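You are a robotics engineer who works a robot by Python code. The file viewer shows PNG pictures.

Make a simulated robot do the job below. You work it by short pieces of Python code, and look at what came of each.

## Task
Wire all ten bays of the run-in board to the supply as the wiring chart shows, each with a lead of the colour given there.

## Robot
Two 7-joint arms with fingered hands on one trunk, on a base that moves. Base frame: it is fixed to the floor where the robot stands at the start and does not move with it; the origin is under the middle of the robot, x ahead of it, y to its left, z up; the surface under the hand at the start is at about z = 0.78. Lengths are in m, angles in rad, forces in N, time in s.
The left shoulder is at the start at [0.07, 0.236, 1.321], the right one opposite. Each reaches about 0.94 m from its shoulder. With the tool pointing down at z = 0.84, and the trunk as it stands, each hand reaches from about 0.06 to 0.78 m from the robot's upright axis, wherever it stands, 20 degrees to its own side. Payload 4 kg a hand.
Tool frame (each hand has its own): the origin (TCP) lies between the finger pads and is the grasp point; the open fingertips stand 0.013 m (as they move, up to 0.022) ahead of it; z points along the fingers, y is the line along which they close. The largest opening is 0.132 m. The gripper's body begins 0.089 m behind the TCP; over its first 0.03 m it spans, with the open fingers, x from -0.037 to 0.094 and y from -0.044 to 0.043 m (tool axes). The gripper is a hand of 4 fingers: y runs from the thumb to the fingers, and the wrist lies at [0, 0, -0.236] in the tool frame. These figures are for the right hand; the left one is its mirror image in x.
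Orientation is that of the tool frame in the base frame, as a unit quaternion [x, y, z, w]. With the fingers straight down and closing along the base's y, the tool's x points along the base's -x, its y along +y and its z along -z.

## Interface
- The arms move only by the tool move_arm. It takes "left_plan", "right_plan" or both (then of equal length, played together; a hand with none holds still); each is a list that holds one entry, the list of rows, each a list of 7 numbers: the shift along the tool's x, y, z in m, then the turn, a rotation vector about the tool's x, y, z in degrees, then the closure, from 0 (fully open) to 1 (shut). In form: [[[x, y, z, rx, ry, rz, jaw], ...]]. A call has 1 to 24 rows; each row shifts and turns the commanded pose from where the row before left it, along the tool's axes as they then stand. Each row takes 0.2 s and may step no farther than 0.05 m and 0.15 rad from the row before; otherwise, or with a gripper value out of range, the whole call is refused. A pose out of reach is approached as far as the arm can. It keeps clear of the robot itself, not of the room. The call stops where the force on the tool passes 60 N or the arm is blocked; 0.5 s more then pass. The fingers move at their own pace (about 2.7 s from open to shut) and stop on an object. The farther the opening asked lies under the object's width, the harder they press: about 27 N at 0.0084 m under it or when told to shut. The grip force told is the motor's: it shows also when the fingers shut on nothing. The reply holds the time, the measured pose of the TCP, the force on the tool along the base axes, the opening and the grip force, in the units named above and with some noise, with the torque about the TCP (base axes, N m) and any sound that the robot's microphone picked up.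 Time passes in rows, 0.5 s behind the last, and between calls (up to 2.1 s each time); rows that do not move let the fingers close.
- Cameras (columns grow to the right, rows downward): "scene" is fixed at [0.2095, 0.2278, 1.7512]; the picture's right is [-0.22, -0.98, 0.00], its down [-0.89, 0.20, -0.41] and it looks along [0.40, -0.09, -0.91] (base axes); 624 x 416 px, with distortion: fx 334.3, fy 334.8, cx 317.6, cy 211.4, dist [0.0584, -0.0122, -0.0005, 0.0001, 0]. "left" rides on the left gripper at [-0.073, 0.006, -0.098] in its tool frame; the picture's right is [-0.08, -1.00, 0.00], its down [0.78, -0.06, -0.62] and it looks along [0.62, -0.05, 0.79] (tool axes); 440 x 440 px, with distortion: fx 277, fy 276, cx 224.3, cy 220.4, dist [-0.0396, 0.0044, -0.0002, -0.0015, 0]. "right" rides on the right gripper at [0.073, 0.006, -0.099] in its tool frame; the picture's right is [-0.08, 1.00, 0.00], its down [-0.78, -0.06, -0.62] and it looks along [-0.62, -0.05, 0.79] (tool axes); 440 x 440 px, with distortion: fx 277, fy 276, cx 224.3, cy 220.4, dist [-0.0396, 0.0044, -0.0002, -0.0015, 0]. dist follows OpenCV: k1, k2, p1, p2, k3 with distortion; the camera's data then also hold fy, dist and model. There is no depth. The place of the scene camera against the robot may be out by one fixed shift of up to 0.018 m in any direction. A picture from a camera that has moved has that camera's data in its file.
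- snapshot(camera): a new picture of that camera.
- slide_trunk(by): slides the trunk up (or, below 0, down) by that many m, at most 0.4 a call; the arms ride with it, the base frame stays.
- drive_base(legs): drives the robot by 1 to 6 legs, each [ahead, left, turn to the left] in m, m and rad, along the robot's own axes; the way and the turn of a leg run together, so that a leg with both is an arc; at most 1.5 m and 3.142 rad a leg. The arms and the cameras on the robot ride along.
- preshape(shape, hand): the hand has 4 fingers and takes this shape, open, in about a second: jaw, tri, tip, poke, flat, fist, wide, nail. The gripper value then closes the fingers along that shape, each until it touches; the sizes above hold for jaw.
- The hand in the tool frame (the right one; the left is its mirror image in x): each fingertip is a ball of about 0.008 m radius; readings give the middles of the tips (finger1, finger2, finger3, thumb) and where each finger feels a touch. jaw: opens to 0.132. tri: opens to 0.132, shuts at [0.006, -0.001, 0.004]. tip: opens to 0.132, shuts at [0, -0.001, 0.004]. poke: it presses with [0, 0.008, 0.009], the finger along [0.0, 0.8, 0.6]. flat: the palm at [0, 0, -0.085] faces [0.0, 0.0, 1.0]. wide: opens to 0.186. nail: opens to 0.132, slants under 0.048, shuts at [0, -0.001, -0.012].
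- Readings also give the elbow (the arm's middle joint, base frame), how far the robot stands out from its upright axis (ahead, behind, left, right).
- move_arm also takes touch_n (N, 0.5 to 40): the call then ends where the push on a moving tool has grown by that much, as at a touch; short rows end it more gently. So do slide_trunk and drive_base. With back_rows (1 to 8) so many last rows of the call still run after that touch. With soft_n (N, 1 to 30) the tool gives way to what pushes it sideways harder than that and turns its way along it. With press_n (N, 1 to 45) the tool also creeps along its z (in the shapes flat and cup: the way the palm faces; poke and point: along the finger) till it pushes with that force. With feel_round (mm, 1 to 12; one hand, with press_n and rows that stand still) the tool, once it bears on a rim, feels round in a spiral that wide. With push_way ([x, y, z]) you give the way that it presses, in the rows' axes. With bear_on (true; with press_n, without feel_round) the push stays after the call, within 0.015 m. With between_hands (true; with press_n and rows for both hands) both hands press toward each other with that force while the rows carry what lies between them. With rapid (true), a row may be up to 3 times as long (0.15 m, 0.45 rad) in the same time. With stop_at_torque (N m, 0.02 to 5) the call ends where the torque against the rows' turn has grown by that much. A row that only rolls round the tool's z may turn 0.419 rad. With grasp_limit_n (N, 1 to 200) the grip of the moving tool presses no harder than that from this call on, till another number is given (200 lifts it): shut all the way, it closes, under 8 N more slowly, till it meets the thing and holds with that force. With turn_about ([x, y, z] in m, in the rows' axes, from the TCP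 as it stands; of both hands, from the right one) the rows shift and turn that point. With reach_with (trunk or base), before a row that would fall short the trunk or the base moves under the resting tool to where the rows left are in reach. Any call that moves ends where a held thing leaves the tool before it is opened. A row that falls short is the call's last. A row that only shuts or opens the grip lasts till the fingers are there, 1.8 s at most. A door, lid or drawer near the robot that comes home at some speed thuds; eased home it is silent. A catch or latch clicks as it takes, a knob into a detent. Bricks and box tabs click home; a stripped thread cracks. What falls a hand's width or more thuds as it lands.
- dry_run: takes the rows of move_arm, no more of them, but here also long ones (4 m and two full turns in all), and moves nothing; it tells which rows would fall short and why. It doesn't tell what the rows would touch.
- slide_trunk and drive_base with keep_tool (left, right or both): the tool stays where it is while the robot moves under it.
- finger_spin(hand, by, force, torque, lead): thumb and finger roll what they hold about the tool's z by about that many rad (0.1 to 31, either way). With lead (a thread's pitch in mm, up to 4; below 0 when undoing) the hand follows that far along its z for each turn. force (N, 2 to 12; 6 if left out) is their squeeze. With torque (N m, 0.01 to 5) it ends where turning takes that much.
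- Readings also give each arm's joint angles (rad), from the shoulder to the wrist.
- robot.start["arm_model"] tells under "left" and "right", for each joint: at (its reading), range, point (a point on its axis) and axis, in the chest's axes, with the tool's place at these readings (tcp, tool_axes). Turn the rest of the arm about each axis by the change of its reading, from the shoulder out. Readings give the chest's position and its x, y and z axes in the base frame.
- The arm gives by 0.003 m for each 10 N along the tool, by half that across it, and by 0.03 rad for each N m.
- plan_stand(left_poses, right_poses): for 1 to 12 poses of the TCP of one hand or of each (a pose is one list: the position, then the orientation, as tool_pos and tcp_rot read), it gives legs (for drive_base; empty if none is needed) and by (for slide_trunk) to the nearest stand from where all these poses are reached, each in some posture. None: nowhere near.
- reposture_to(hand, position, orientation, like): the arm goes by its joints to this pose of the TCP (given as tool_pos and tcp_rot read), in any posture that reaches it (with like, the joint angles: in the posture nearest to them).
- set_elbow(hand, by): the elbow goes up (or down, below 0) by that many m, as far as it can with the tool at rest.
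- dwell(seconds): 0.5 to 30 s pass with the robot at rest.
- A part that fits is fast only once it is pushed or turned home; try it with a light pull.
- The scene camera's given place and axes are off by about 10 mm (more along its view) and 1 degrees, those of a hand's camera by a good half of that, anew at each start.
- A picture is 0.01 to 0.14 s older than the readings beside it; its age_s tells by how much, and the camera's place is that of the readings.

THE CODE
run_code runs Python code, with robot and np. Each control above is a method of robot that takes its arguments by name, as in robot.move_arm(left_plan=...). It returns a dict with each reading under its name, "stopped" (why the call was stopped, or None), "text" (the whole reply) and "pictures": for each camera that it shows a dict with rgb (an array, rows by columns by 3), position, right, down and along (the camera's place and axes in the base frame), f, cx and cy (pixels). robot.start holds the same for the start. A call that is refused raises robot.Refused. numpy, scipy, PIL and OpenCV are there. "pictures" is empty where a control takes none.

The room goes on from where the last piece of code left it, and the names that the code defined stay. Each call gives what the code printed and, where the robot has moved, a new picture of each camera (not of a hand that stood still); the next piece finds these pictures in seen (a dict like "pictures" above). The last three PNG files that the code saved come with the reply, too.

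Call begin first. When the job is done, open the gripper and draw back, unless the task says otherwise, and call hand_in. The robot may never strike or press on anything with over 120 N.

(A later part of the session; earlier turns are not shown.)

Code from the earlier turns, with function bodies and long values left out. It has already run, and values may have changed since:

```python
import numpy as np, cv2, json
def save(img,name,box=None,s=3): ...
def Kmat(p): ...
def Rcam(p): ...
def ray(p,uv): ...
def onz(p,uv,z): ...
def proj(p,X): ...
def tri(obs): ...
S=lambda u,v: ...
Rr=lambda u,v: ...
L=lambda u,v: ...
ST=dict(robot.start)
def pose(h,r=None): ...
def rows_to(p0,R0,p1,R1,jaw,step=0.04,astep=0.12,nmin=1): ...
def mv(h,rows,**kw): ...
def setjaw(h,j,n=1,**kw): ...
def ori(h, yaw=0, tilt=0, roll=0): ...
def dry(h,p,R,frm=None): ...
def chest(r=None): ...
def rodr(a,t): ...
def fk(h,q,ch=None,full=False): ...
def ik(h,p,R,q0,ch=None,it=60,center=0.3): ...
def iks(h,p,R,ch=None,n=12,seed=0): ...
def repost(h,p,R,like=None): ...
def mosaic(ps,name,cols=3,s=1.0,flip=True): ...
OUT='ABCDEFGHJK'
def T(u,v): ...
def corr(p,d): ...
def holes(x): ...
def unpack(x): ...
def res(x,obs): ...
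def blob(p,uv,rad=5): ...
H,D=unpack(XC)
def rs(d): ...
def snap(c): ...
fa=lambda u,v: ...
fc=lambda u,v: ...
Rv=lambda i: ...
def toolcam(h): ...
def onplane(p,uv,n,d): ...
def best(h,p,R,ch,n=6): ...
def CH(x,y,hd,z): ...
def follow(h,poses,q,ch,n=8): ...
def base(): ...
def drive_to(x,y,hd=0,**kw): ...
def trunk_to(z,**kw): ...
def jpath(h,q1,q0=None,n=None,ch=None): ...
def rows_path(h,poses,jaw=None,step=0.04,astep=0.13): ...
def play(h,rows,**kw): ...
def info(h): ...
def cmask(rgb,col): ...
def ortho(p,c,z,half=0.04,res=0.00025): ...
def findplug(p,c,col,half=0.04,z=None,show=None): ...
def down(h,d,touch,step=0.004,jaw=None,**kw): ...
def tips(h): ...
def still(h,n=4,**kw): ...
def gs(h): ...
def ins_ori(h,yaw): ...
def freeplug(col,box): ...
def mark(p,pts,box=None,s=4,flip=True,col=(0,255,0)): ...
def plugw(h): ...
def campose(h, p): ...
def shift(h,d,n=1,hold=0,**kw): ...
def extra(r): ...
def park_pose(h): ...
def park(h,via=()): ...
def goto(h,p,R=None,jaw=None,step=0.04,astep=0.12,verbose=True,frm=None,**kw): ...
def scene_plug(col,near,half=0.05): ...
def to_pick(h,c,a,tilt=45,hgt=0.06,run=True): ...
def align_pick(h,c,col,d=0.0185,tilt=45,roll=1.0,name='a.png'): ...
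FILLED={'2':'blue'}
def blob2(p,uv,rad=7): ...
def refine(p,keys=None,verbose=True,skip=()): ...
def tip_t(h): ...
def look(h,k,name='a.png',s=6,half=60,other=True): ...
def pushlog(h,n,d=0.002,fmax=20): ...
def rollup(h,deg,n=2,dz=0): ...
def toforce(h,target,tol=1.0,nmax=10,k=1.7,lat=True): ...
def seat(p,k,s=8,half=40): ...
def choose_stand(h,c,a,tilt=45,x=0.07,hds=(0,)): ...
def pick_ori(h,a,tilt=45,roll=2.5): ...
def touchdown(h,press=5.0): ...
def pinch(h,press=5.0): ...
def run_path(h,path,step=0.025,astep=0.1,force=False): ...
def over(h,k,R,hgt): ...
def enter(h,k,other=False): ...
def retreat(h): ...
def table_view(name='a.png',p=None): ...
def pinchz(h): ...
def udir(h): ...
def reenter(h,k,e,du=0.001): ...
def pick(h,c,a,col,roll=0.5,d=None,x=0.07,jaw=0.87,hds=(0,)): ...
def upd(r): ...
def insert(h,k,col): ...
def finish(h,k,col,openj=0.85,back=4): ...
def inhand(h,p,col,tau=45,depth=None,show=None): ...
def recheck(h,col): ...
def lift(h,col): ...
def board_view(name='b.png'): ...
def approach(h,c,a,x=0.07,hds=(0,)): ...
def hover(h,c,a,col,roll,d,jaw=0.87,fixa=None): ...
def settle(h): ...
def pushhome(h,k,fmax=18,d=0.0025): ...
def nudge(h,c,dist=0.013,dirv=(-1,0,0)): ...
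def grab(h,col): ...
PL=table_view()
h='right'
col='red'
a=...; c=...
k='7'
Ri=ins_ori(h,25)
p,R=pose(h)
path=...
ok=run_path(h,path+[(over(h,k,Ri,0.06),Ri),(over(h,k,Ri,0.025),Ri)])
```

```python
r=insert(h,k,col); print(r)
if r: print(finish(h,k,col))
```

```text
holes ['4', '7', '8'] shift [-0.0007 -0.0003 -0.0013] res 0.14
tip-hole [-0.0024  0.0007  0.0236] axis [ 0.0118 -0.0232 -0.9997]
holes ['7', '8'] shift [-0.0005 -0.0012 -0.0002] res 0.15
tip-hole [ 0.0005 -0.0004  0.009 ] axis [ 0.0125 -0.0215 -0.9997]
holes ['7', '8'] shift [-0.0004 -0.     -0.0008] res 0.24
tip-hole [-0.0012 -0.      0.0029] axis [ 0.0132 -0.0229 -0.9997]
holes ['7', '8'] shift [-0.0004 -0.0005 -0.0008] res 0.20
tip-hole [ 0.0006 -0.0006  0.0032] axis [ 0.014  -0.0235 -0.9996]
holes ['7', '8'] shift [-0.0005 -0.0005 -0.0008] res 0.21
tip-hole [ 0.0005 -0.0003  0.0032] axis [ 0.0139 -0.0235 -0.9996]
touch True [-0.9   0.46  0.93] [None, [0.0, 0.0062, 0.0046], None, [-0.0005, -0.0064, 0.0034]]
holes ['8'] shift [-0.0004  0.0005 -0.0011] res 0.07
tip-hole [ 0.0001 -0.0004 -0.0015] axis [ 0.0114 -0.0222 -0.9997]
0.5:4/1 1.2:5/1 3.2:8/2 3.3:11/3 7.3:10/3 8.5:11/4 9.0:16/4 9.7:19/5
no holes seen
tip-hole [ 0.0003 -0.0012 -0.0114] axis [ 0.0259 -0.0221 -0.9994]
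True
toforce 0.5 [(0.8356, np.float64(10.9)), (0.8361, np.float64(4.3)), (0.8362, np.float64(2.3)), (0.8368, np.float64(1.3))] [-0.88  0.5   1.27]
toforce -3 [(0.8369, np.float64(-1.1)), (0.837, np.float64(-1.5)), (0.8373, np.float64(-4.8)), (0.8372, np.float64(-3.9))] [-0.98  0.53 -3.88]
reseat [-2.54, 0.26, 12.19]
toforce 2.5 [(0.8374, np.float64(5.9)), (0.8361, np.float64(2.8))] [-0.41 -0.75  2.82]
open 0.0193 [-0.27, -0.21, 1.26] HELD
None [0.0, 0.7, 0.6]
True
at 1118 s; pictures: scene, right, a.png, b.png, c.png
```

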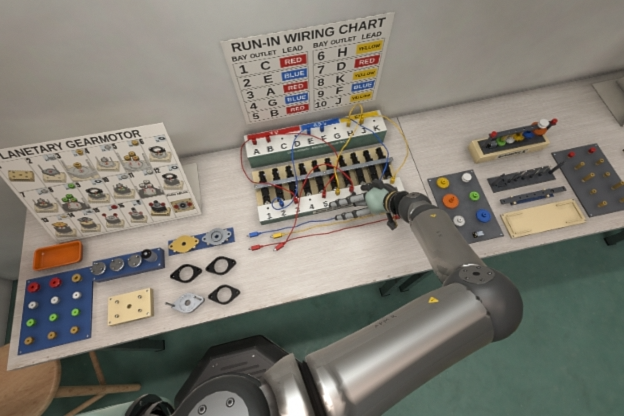

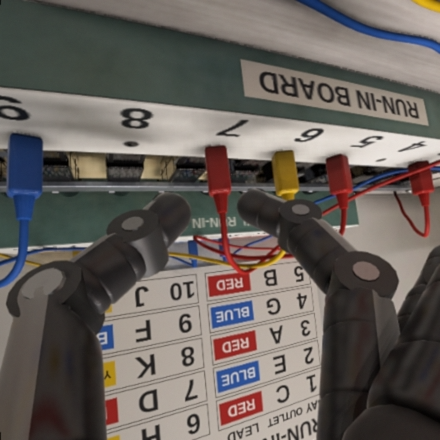

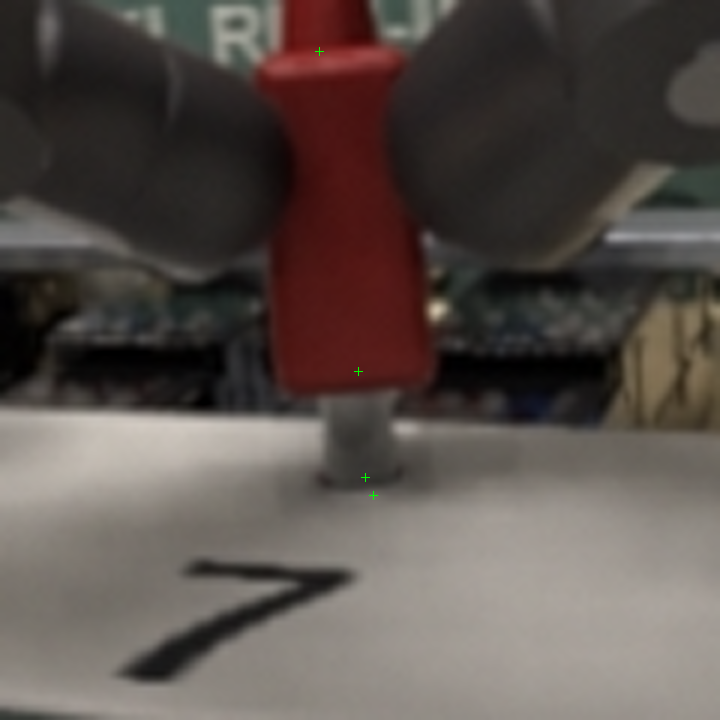

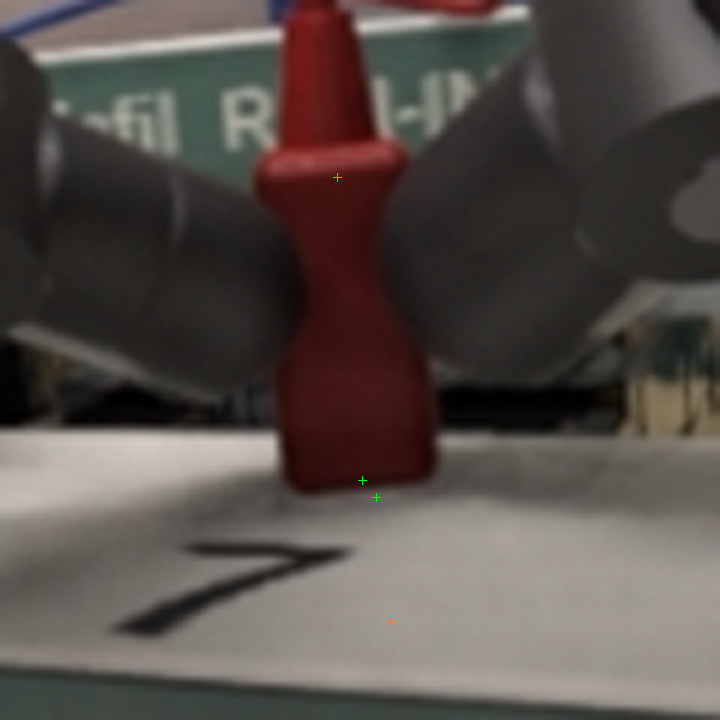

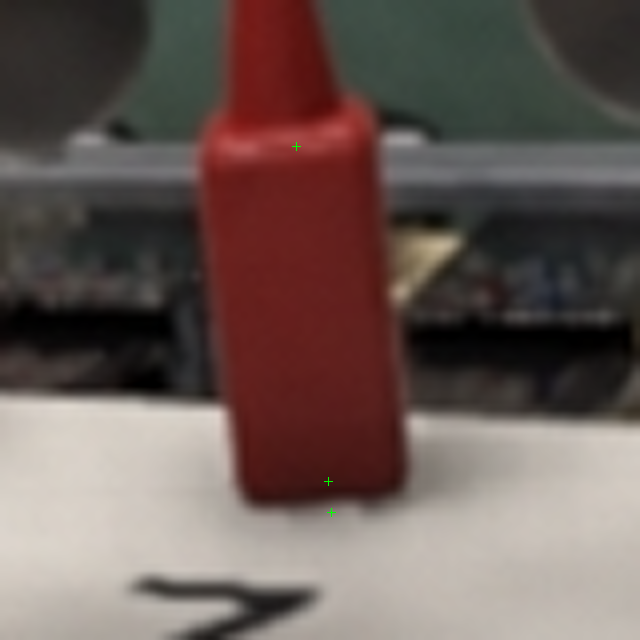

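```python
retreat(h); drive_to(0.06,0.12); PL=table_view(); board_view()
```

```text
right [0.5449, 0.2229, 1.0795] q [1.421, 1.525, -1.361, 2.424, -1.21, -0.424, 0.812] el [0.1878, 0.0017, 1.3351] F [0.3, -0.6, 0.4] w 0.0193 grip 0.1
base [0.0581, 0.1172, 0.005] None
0 red [ 0.534 -0.094] [ 0.03 -1.  ]
1 yellow [ 0.558 -0.164] [ 0.06 -1.  ]
2 blue [ 0.576 -0.094] [ 0.02 -1.  ]
3 red [0.521 0.283] [-0.48  0.88]
4 red [0.532 0.355] [-0.01  1.  ]
5 yellow [0.554 0.284] [-0.01  1.  ]
6 blue [0.574 0.354] [0.02 1.  ]
at 1124 s; pictures: scene, right, left, a.png, b.png
```

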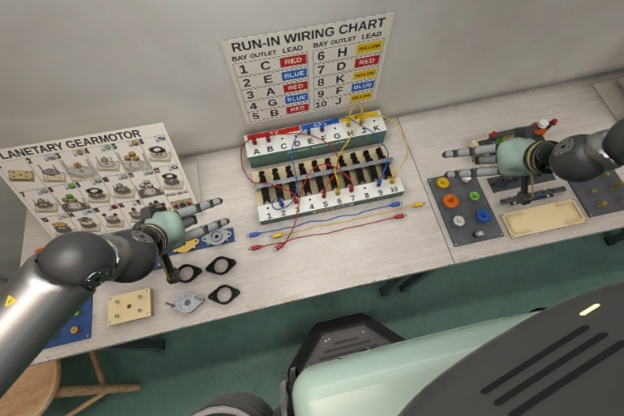

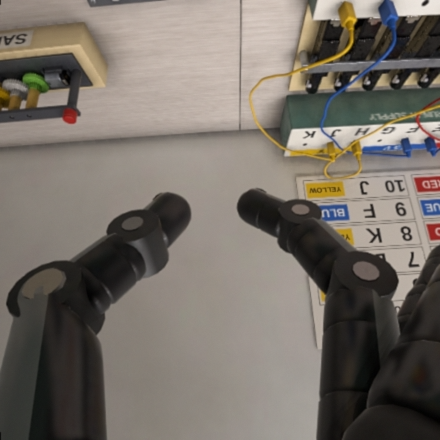

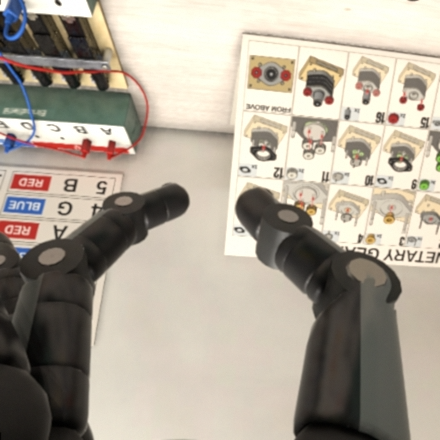

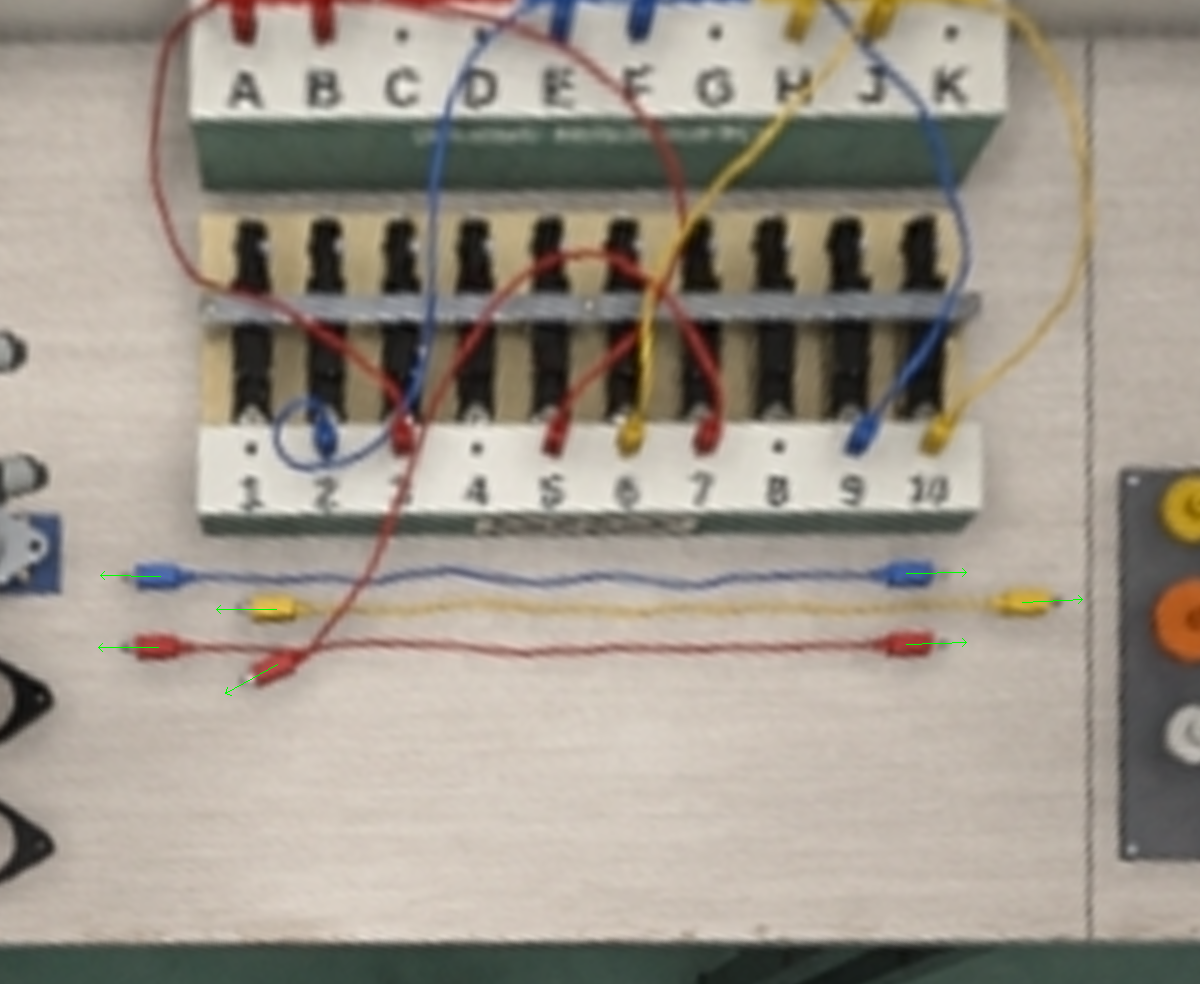

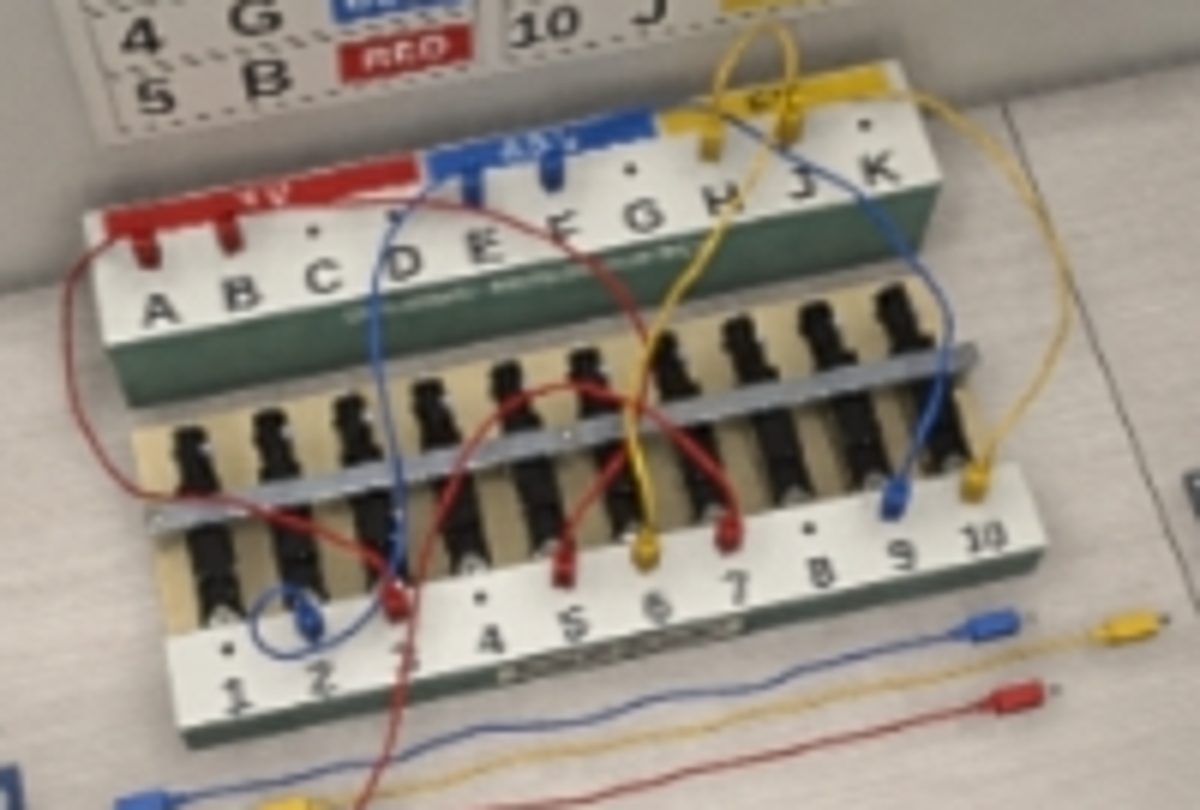

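```python
import inspect
h='left'; col='red'
c,a=PL[3][1],PL[3][2]
if approach(h,c,a):
    c,a=hover(h,c,a,col,2.0,0.0195)
```

```text
[(np.float64(-0.07), np.float64(-0.217), 0, np.float64(1.4)), (np.float64(-0.03), np.float64(-0.267), 0, np.float64(1.31)), (np.float64(0.06), np.float64(-0.317), 0, np.float64(1.18)), (np.float64(0.18), np.float64(-0.367), 0, np.float64(0.99)), (np.float64(0.36), np.float64(-0.417), 0, np.float64(0.68)), (np.float64(0.15), np.float64(-0.467), 0, np.float64(0.43))]
base [0.07, -0.3653, 0.002] None
[ 0.55  0.62 -0.13  0.85 -1.1  -1.75 -1.81] 0.0 0.25
every row is in reach
[[0.63, 0.04, 1.12], [0.7, 0.08, 1.16], [0.74, 0.12, 1.18], [0.76, 0.17, 1.17], [0.76, 0.22, 1.12], [0.72, 0.26, 1.04], [0.64, 0.28, 0.94], [0.53, 0.27, 0.84]]
left [0.5286, 0.2686, 0.8425] q [1.197, 0.668, -1.88, 0.639, -1.47, -0.4, -0.913] el [0.4107, 0.0618, 1.219] F [0.0, 1.0, -0.1] w 0.0241 grip 0.0
plug [0.5174 0.2897 0.788 ] [-0.3807  0.9247  0.    ] 0.0118
plug [0.5192 0.2905 0.788 ] [-0.3712  0.9286  0.    ] 0.0118
plug [0.5174 0.2885 0.788 ] [-0.381   0.9246  0.    ] 0.0119 rest [-0.0009 -0.0005  0.    ]
at 1137 s; pictures: scene, right, left, a.png
```

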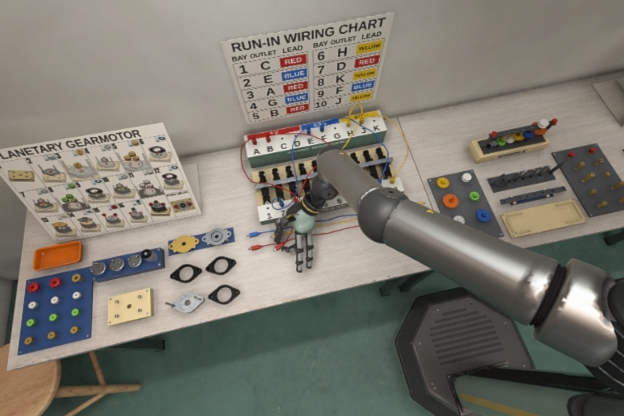

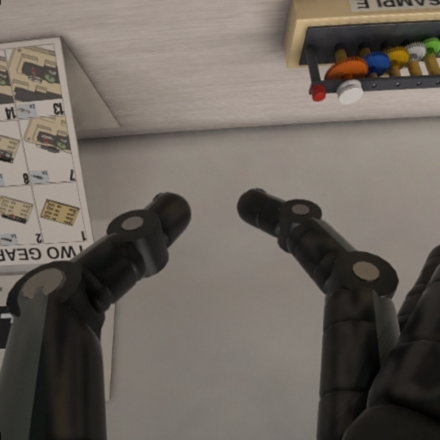

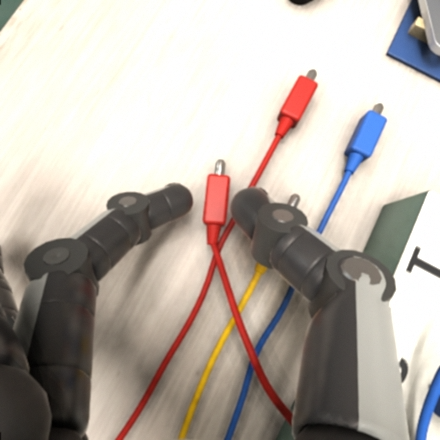

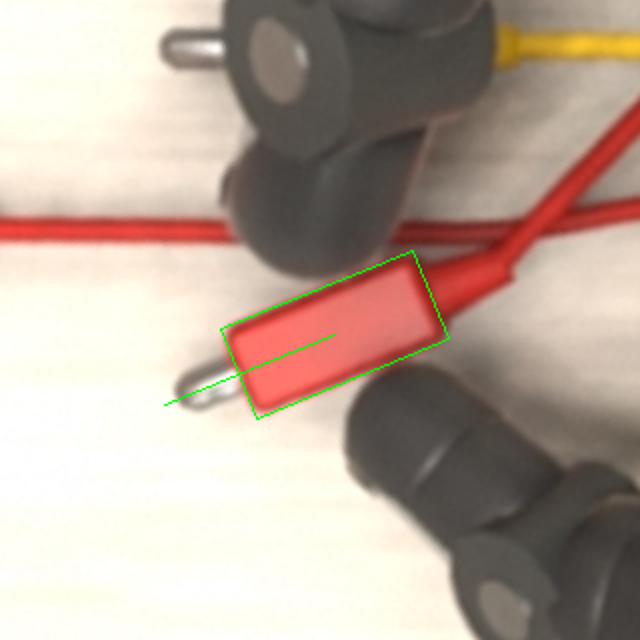

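```python
z=settle(h); print(z)
if z<0.793: grab(h,col)
```

```text
touch True tips z [0.8238 0.7917 0.7904 0.7917] touch None
pinch z 0.7922 [-0.03, 0.53, 5.46] [0.05, -0.06, 0.03] [0.8234 0.7915 0.7899 0.7919]
0.7922
1144.4 [-0.0227  0.0889 -0.0034  0.0002  0.0103  0.0053  0.0234  0.0929 -0.0045  0.0005 -0.0147  0.0034] 3.7 0.0062 [None, [0.0001, 0.0048, 0.0051], [0.027, 0.0927, 0.0003], [0.0034, -0.0124, 0.0101]]
z 0.7926 [0.71, 0.09, 7.57] [-0.09, 0.15, 0.02]
1147.7 [-0.0228  0.078   0.0046  0.0006  0.0116  0.0051  0.0232  0.0785  0.0038 -0.0003 -0.0123  0.0044] 12.5 0.0058 [None, [-0.0006, 0.0063, 0.0045], None, [-0.0003, -0.0069, 0.0046]]
inhand front 0.0178 lat 0.0004 slope -0.049 width 0.0113
at 1148 s; pictures: scene, left, b.png
```

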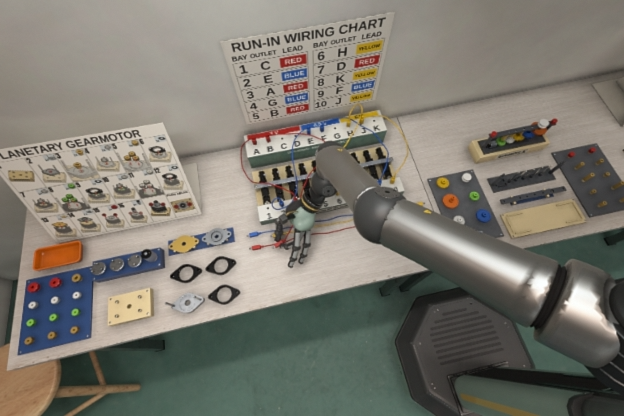

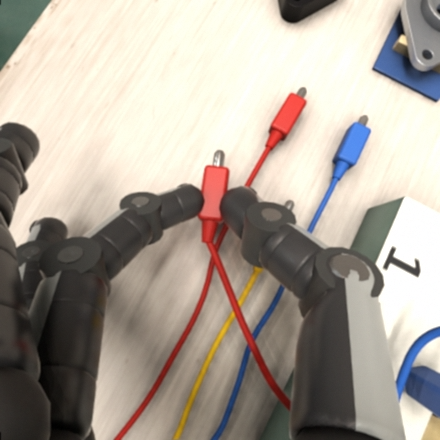

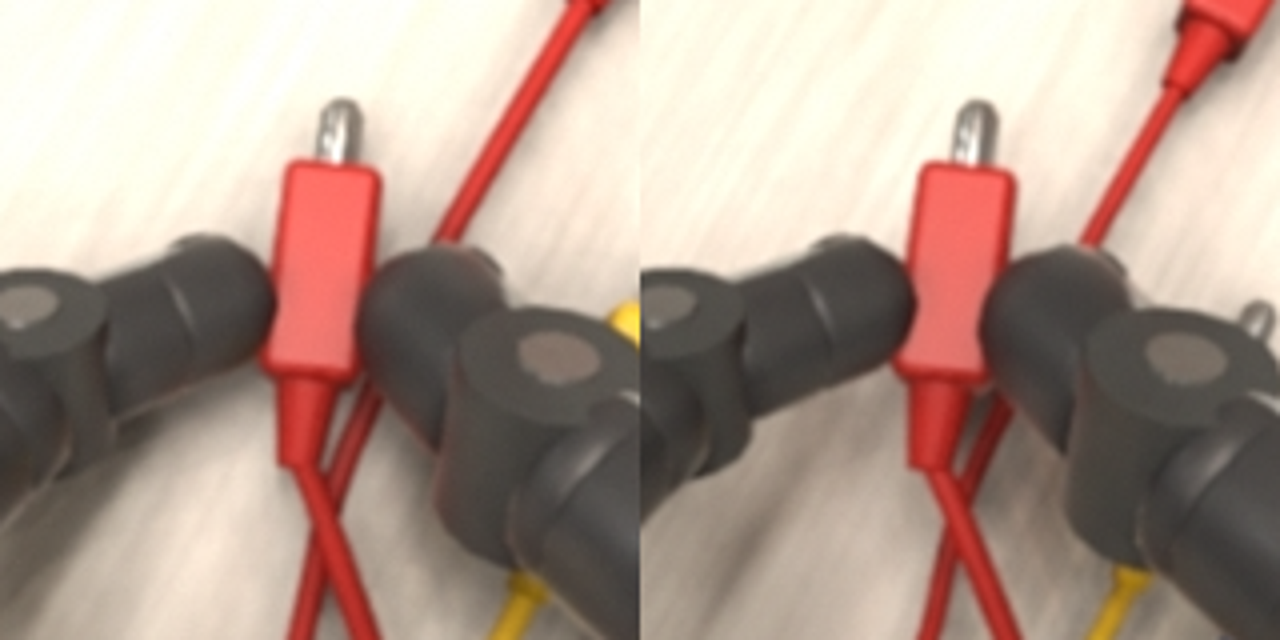

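```python
k='D'; Ri=ins_ori(h,-25); p,R=pose(h); print(p,H[k])
path=[(p+[0.01,-0.01,0.07],R),(np.array([0.55,0.24,0.98]),ori(h,-75,15)),(np.array([0.58,0.20,1.04]),ori(h,-50,-20)),(np.array([0.61,0.166,1.08]),Ri)]
ok=run_path(h,path); print(ok)
if ok:
    drive_to(0.07,H[k][1]-0.31,keep_tool=h)
    ok=run_path(h,[(np.array([0.76,H[k][1],1.03]),Ri),(over(h,k,Ri,0.06),Ri)]); print(ok)
    recheck(h,col); look(h,k,other=False)
```

```text
[0.5223 0.2794 0.8219] [0.8533 0.1666 0.8519]
left [0.6059, 0.1659, 1.082] q [1.766, 1.709, -1.819, 1.719, -0.798, 0.307, -0.307] el [0.1227, 0.2182, 1.3231] F [0.2, 0.3, -0.3] w 0.0058 grip 12.2
True
base [0.069, -0.1433, -0.001] None
left [0.8505, 0.1688, 0.9425] q [1.375, 0.822, -1.808, 1.166, -0.382, 0.105, 0.0] el [0.3949, 0.3276, 1.2747] F [-0.3, 0.4, 1.5] w 0.0058 grip 11.4
True
inhand front 0.0178 lat 0.0005 slope -0.028 width 0.0171
in-hand reading differs; kept the old one
holes ['C', 'D', 'G'] shift [0.0017 0.0002 0.0001] res 0.15
tip-hole [ 0.0041 -0.0001  0.0592] axis [-0.0016  0.0006 -1.    ]
at 1162 s; pictures: scene, right, left, a.png
```

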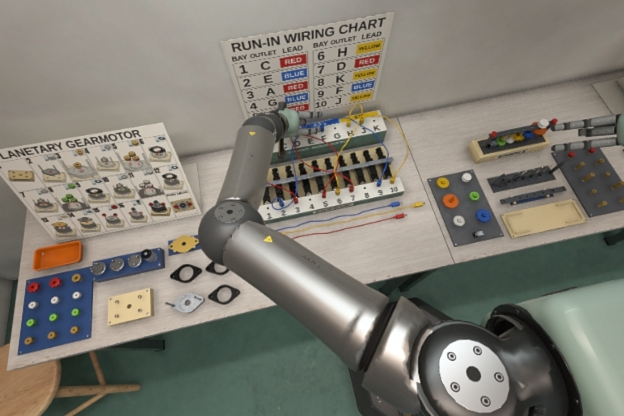

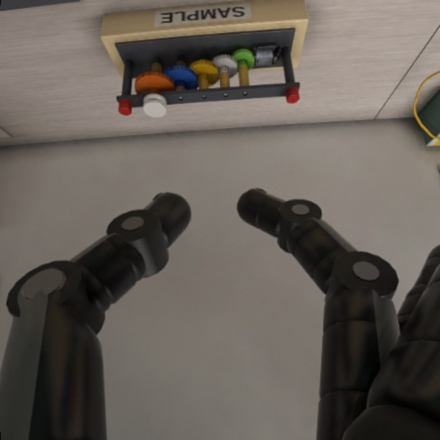

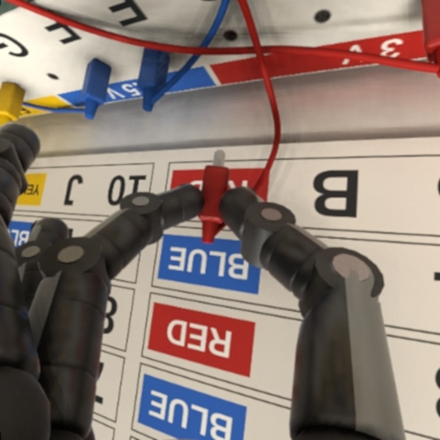

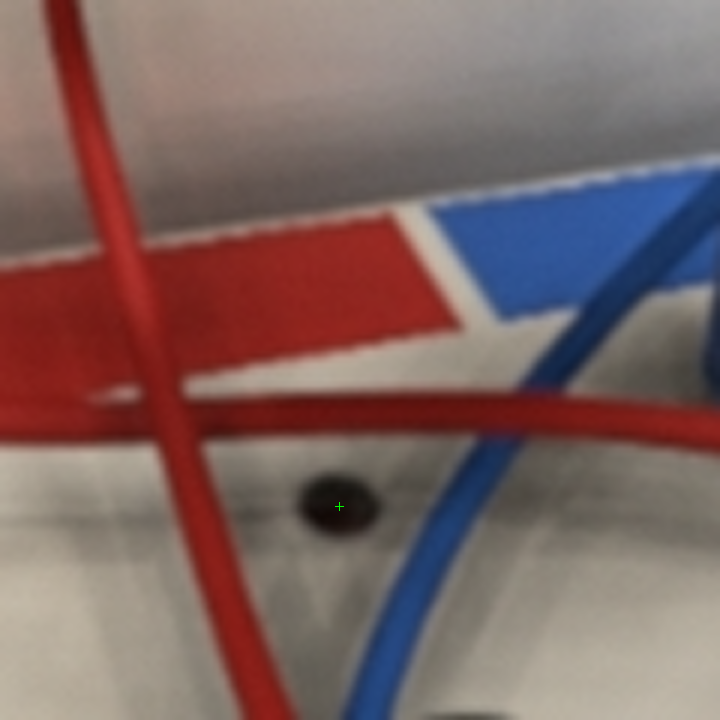

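```python
p1=snap(h)
run_path(h,[(over(h,k,Ri,0.045)+np.array([-0.035,0,0]),Ri)])
still(h,2) if False else None
p2=snap(h)
for p in (p1,p2): print(p['position'],p['along'])
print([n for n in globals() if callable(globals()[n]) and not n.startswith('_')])
save(np.hstack([p1['rgb'][0:220,110:330],p2['rgb'][0:220,110:330]]),'a.png',None,3)
```

```text
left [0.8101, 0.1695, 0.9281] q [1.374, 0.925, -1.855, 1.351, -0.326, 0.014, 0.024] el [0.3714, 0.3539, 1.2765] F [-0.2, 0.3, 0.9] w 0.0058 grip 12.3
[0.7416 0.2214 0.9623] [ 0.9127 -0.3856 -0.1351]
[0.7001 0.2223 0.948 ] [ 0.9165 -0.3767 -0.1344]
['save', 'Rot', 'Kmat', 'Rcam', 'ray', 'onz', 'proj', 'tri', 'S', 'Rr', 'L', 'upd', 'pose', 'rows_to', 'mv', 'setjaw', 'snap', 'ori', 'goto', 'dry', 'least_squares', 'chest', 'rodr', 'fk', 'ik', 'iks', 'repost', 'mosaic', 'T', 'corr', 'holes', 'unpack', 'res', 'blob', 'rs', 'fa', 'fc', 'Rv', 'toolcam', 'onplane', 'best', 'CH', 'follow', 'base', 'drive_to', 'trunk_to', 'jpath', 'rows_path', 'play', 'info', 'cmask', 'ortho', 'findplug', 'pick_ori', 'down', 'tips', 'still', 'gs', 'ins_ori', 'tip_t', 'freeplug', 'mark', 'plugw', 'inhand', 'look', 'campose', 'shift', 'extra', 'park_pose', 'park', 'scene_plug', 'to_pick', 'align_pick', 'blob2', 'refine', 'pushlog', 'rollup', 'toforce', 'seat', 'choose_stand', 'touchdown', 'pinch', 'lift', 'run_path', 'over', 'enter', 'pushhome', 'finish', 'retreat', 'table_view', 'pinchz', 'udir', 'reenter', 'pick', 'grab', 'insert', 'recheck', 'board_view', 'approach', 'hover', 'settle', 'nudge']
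at 1163 s; pictures: scene, left, a.png
```

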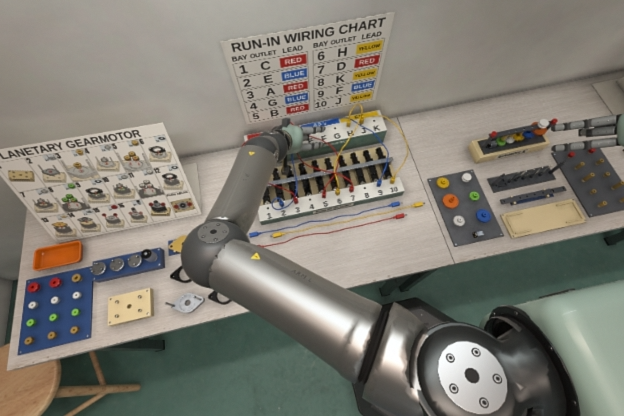

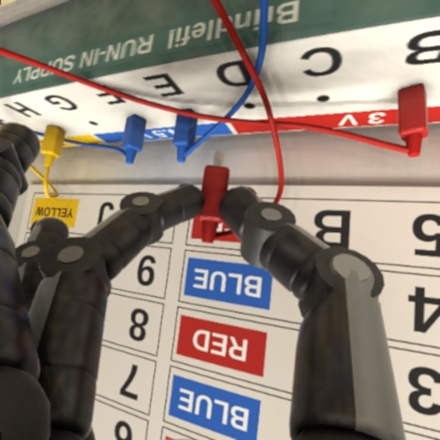

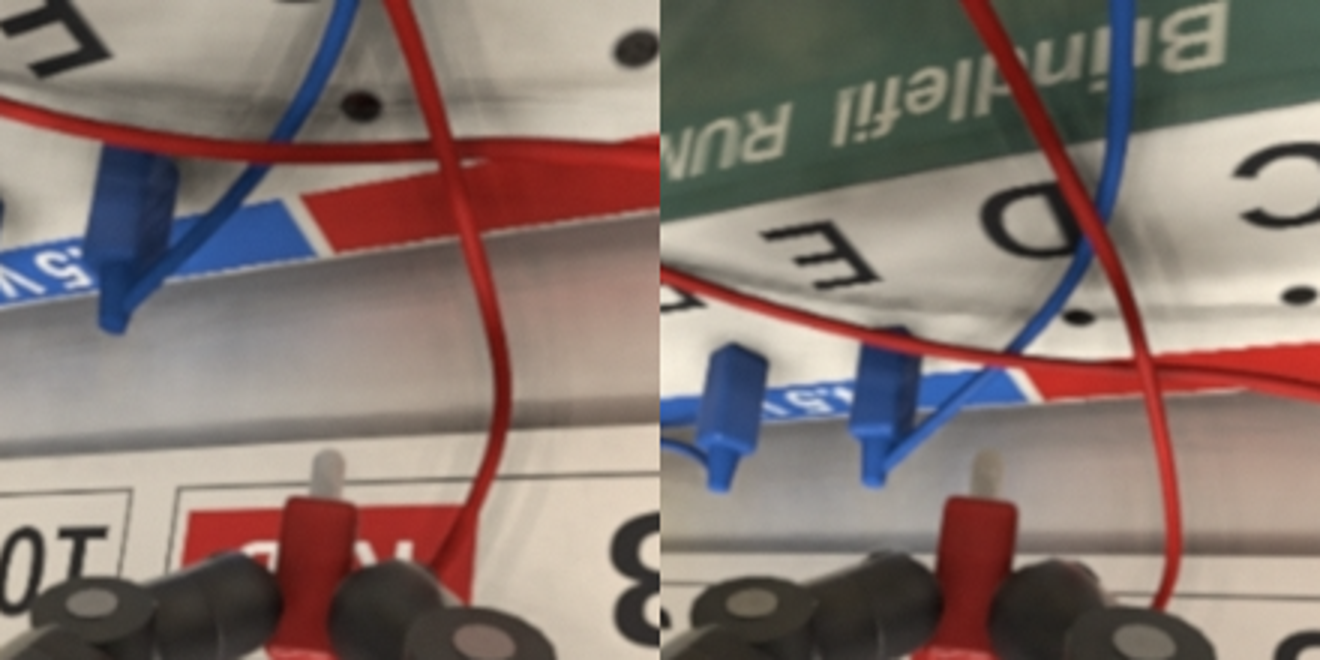

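```python
q1=refine(p1,list(OUT))[0]; q2=refine(p2,list(OUT))[0]
def U1(x,y): return np.array([110+(x+0.5)/3-0.5,(y+0.5)/3-0.5])
def U2(x,y): return U1(x-660,y)
from scipy.interpolate import interp1d
def tricurve(c1,c2):
    c2=np.array(c2); t=np.linspace(0,len(c2)-1,200); cc=interp1d(np.arange(len(c2)),c2,axis=0)(t)
    for u in c1:
        bb=min(((np.linalg.norm(tri([(q1,u),(q2,v)])[1]),i) for i,v in enumerate(cc)))
        X=tri([(q1,u),(q2,cc[bb[1]])])[0]; print(np.round((X-H['D'])*1000,1),round(bb[0],2))
print('blue'); tricurve([U1(*v) for v in [(345,5),(320,70),(280,135),(220,210),(160,275)]],[U2(*v) for v in [(1122,10),(1120,120),(1105,210),(1075,275),(1020,345),(950,410),(890,462)]])
print('red'); tricurve([U1(*v) for v in [(10,110),(150,140),(250,150),(360,153),(450,152),(600,152)]],[U2(*v) for v in [(665,275),(760,305),(880,342),(1000,360),(1140,372),(1240,378),(1315,390)]])
```

```text
holes ['C', 'D', 'G'] shift [0.0017 0.0002 0.0001] res 0.15
holes ['C', 'G'] shift [ 0.0013 -0.0009 -0.    ] res 0.16
blue
[-22.3   6.8   5. ] 0.16
[-13.5  -0.9   5.4] 0.0
[-8.7 -9.2 10.8] 0.29
[ -2.7 -22.6  17.6] 0.24
[  0.3 -35.6  26.2] 0.06
red
[-20.9 -55.2   5.9] 0.15
[-13.9 -30.5  11.5] 0.15
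[ -9.  -14.3  12.9] 0.24
[-6.3  4.2 15. ] 0.42
[-4.9 18.3 16.5] 0.12
[-2.8 40.  19. ] 0.03
at 1163 s; pictures: none, as the robot has not moved
```

```python
run_path(h,[(over(h,k,Ri,0.04)+np.array([0.002,0,0]),Ri)])
e,_=look(h,k,None,other=False)
shift(h,-e+[0.005,0,0.02],3,2); e,_=look(h,k,'a.png',other=False)
shift(h,-e+[0.005,0,0.008],3,2); e,_=look(h,k,'b.png',other=False)
shift(h,-e+[0.005,0,0.003],2,2); e,_=look(h,k,'c.png',other=False)
```

```text
left [0.8459, 0.1705, 0.9231] q [1.358, 0.815, -1.843, 1.159, -0.33, 0.099, 0.003] el [0.3917, 0.3245, 1.2701] F [0.0, -1.0, 0.1] w 0.0059 grip 11.9
holes ['C', 'D', 'G'] shift [ 0.0008 -0.001  -0.0011] res 0.63
tip-hole [0.0009 0.0006 0.0397] axis [ 0.0045  0.0073 -1.    ]
holes ['C', 'D'] shift [ 0.0005 -0.      0.0014] res 0.30
tip-hole [0.0045 0.0009 0.0199] axis [ 0.0056  0.0045 -1.    ]
holes ['C'] shift [ 0.     -0.0004  0.0001] res 0.03
tip-hole [ 0.0034 -0.0001  0.009 ] axis [ 0.0053  0.0049 -1.    ]
no holes seen
tip-hole [0.0072 0.0009 0.0036] axis [ 0.005   0.0059 -1.    ]
at 1167 s; pictures: scene, left, a.png, b.png, c.png
```

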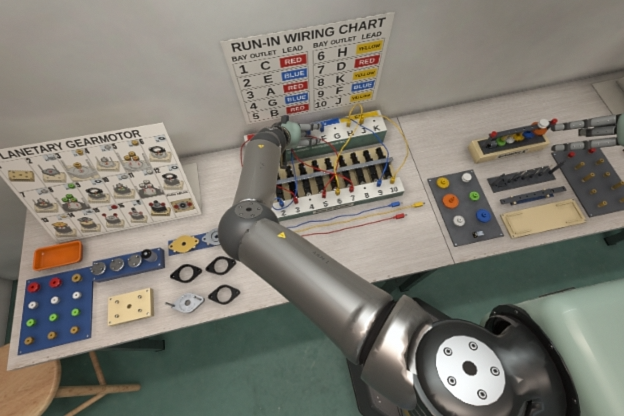

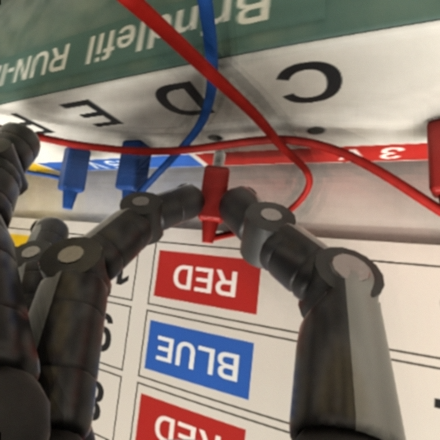

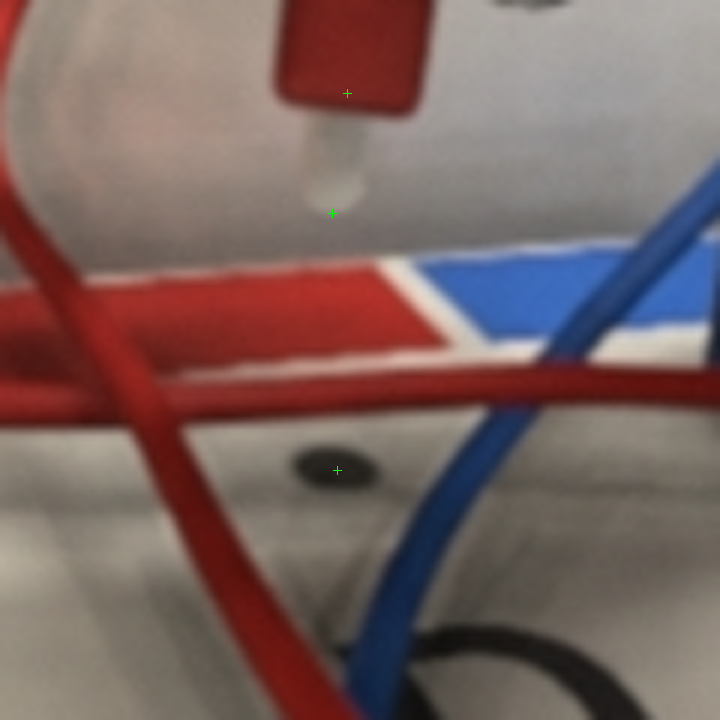

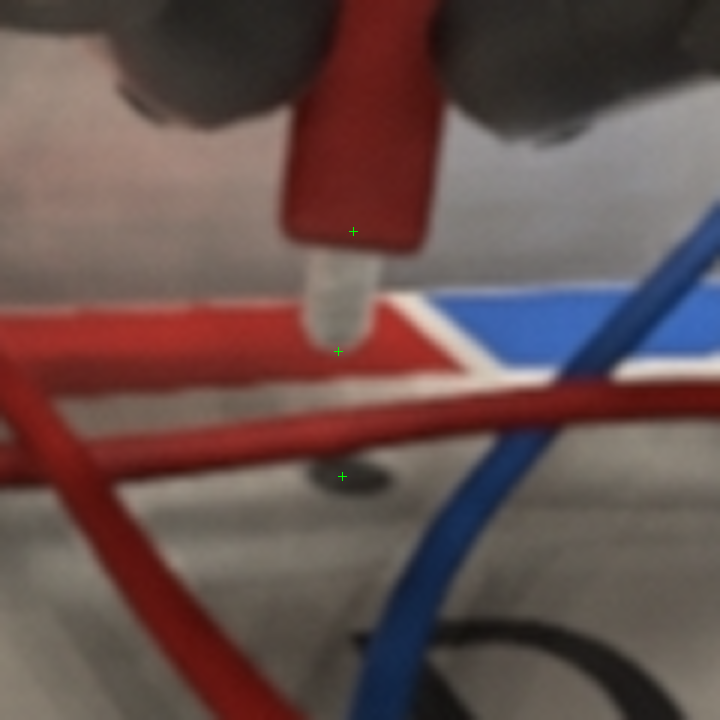

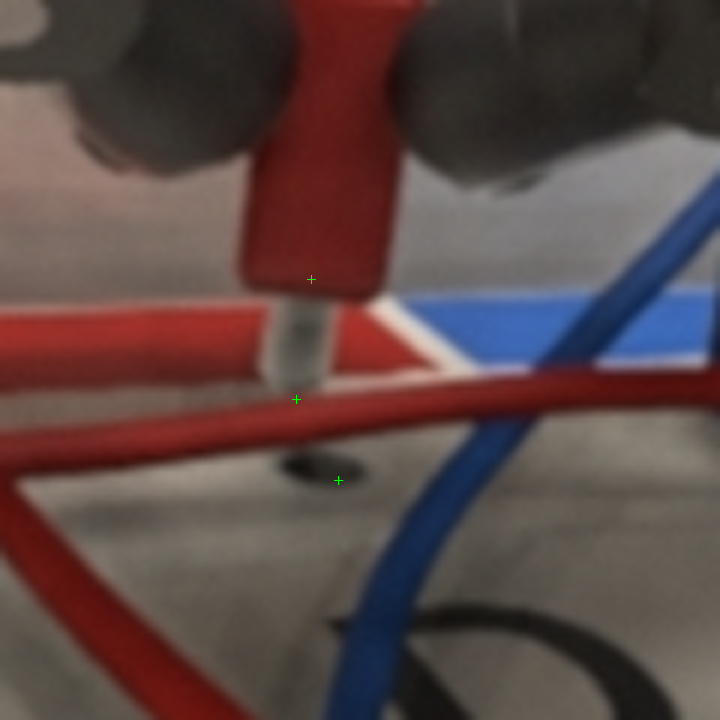

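```python
blob2_old=blob2
def blob2(p,uv,rad=7):
    b=blob2_old(p,uv,rad)
    if b is not None: return b
    rgb=p['rgb'].astype(float); g=rgb.mean(2); u,v=int(round(uv[0])),int(round(uv[1])); Wx,Wy=rad+10,rad+5
    if u<Wx or v<Wy or u>=g.shape[1]-Wx or v>=g.shape[0]-Wy: return None
    w=g[v-Wy:v+Wy+1,u-Wx:u+Wx+1].copy(); c=rgb[v-Wy:v+Wy+1,u-Wx:u+Wx+1]; yy,xx=np.mgrid[-Wy:Wy+1,-Wx:Wx+1]
    sm=cv2.dilate((np.ptp(c,axis=2)>38).astype(np.uint8),np.ones((3,3)))>0
    if (~sm).sum()<100: return None
    bg=np.median(w[~sm&(np.hypot(xx/1.5,yy)<9)]) if (~sm&(np.hypot(xx/1.5,yy)<9)).sum()>30 else None
    if bg is None or bg<50: return None
    w[sm]=bg
    ws=cv2.GaussianBlur(w,(0,0),1); m=np.where(np.hypot(xx,yy)<=rad,ws,999); iy,ix=np.unravel_index(m.argmin(),m.shape); mn=ws[iy,ix]
    if mn>bg*0.68: return None
    n,l=cv2.connectedComponents((w<bg*0.72).astype(np.uint8))
    if l[iy,ix]==0: return None
    b=l==l[iy,ix]
    if b[0].any() or b[-1].any() or b[:,0].any() or b[:,-1].any() or b.sum()<12: return None
    if (cv2.dilate(b.astype(np.uint8),np.ones((3,3)))>0)[sm].sum()>8: return None
    return np.array([u+xx[b].mean(),v+yy[b].mean()])
e,_=look(h,k,'a.png',other=False)
shift(h,np.r_[-e[:2],0.0025-e[2]],3,2); e,_=look(h,k,'b.png',other=False)
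```

```text
holes ['C', 'D'] shift [-0.0008 -0.0009 -0.0004] res 0.14
tip-hole [ 0.0063 -0.0002  0.0031] axis [ 0.0041  0.0062 -1.    ]
holes ['C', 'D'] shift [-0.0002 -0.0002  0.0005] res 0.10
tip-hole [-0.0006  0.0015  0.002 ] axis [ 0.0056  0.0063 -1.    ]
at 1168 s; pictures: scene, left, a.png, b.png
```

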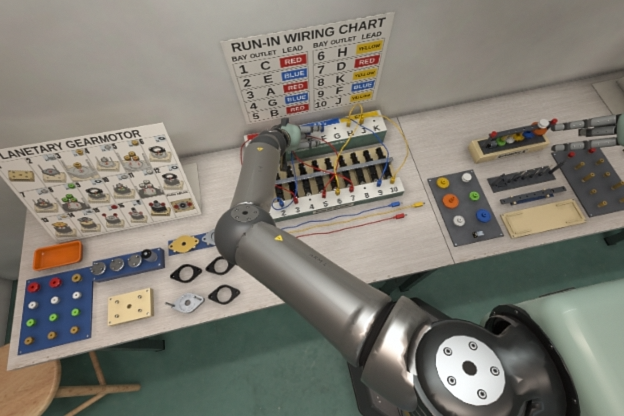

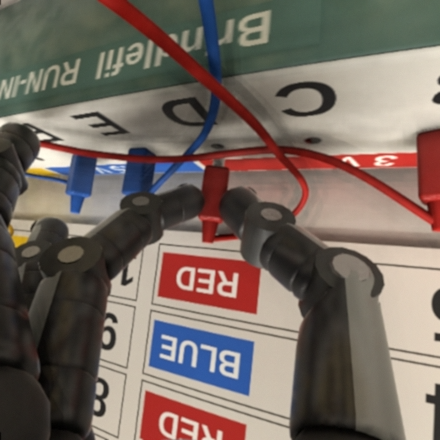

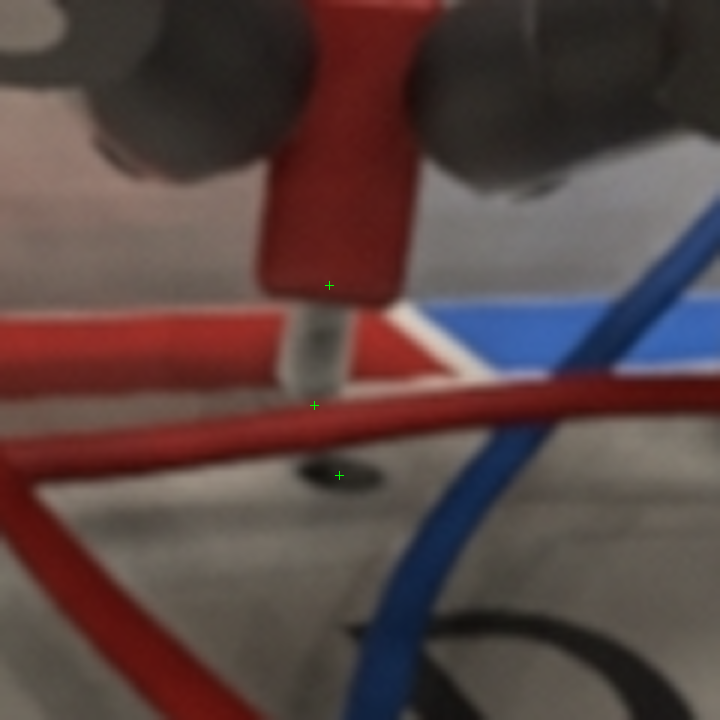

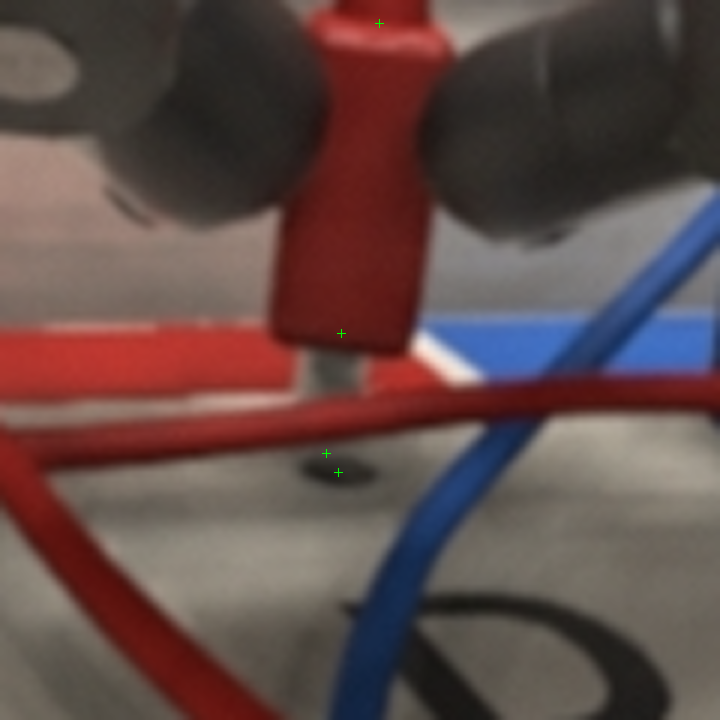

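```python
shift(h,[-e[0]*0.8,-e[1]*0.8,0],1,2); e,_=look(h,k,'b.png',other=False)
r=down(h,0.008,3,step=0.001); print('touch',r['stopped'] is not None,still(h),ST.get(h+'_touch'))
e,_=look(h,k,'a.png',other=False)
if e[2]<-0.001 and np.linalg.norm(e[:2])<0.0028:
    e=pushhome(h,k)
```

```text
holes ['C', 'D'] shift [0.0006 0.0004 0.0012] res 0.11
tip-hole [-0.0002  0.0002  0.0017] axis [ 0.0059  0.0061 -1.    ]
touch True [-0.11  0.59  0.65] [None, [0.0, 0.0064, 0.0051], None, [0.0004, -0.0054, 0.0036]]
holes ['C'] shift [0.0001 0.0003 0.0002] res 0.02
tip-hole [-0.0006 -0.0006 -0.0013] axis [ 0.0035  0.0066 -1.    ]
0.8:3/1 2.3:5/1 3.6:8/2 3.4:11/3 8.0:13/3 9.2:11/4 9.6:14/5 9.7:17/5 10.0:20/6
no holes seen
tip-hole [-0.0009  0.0003 -0.013 ] axis [ 0.018   0.0009 -0.9998]
at 1181 s; pictures: scene, left, a.png, b.png
```

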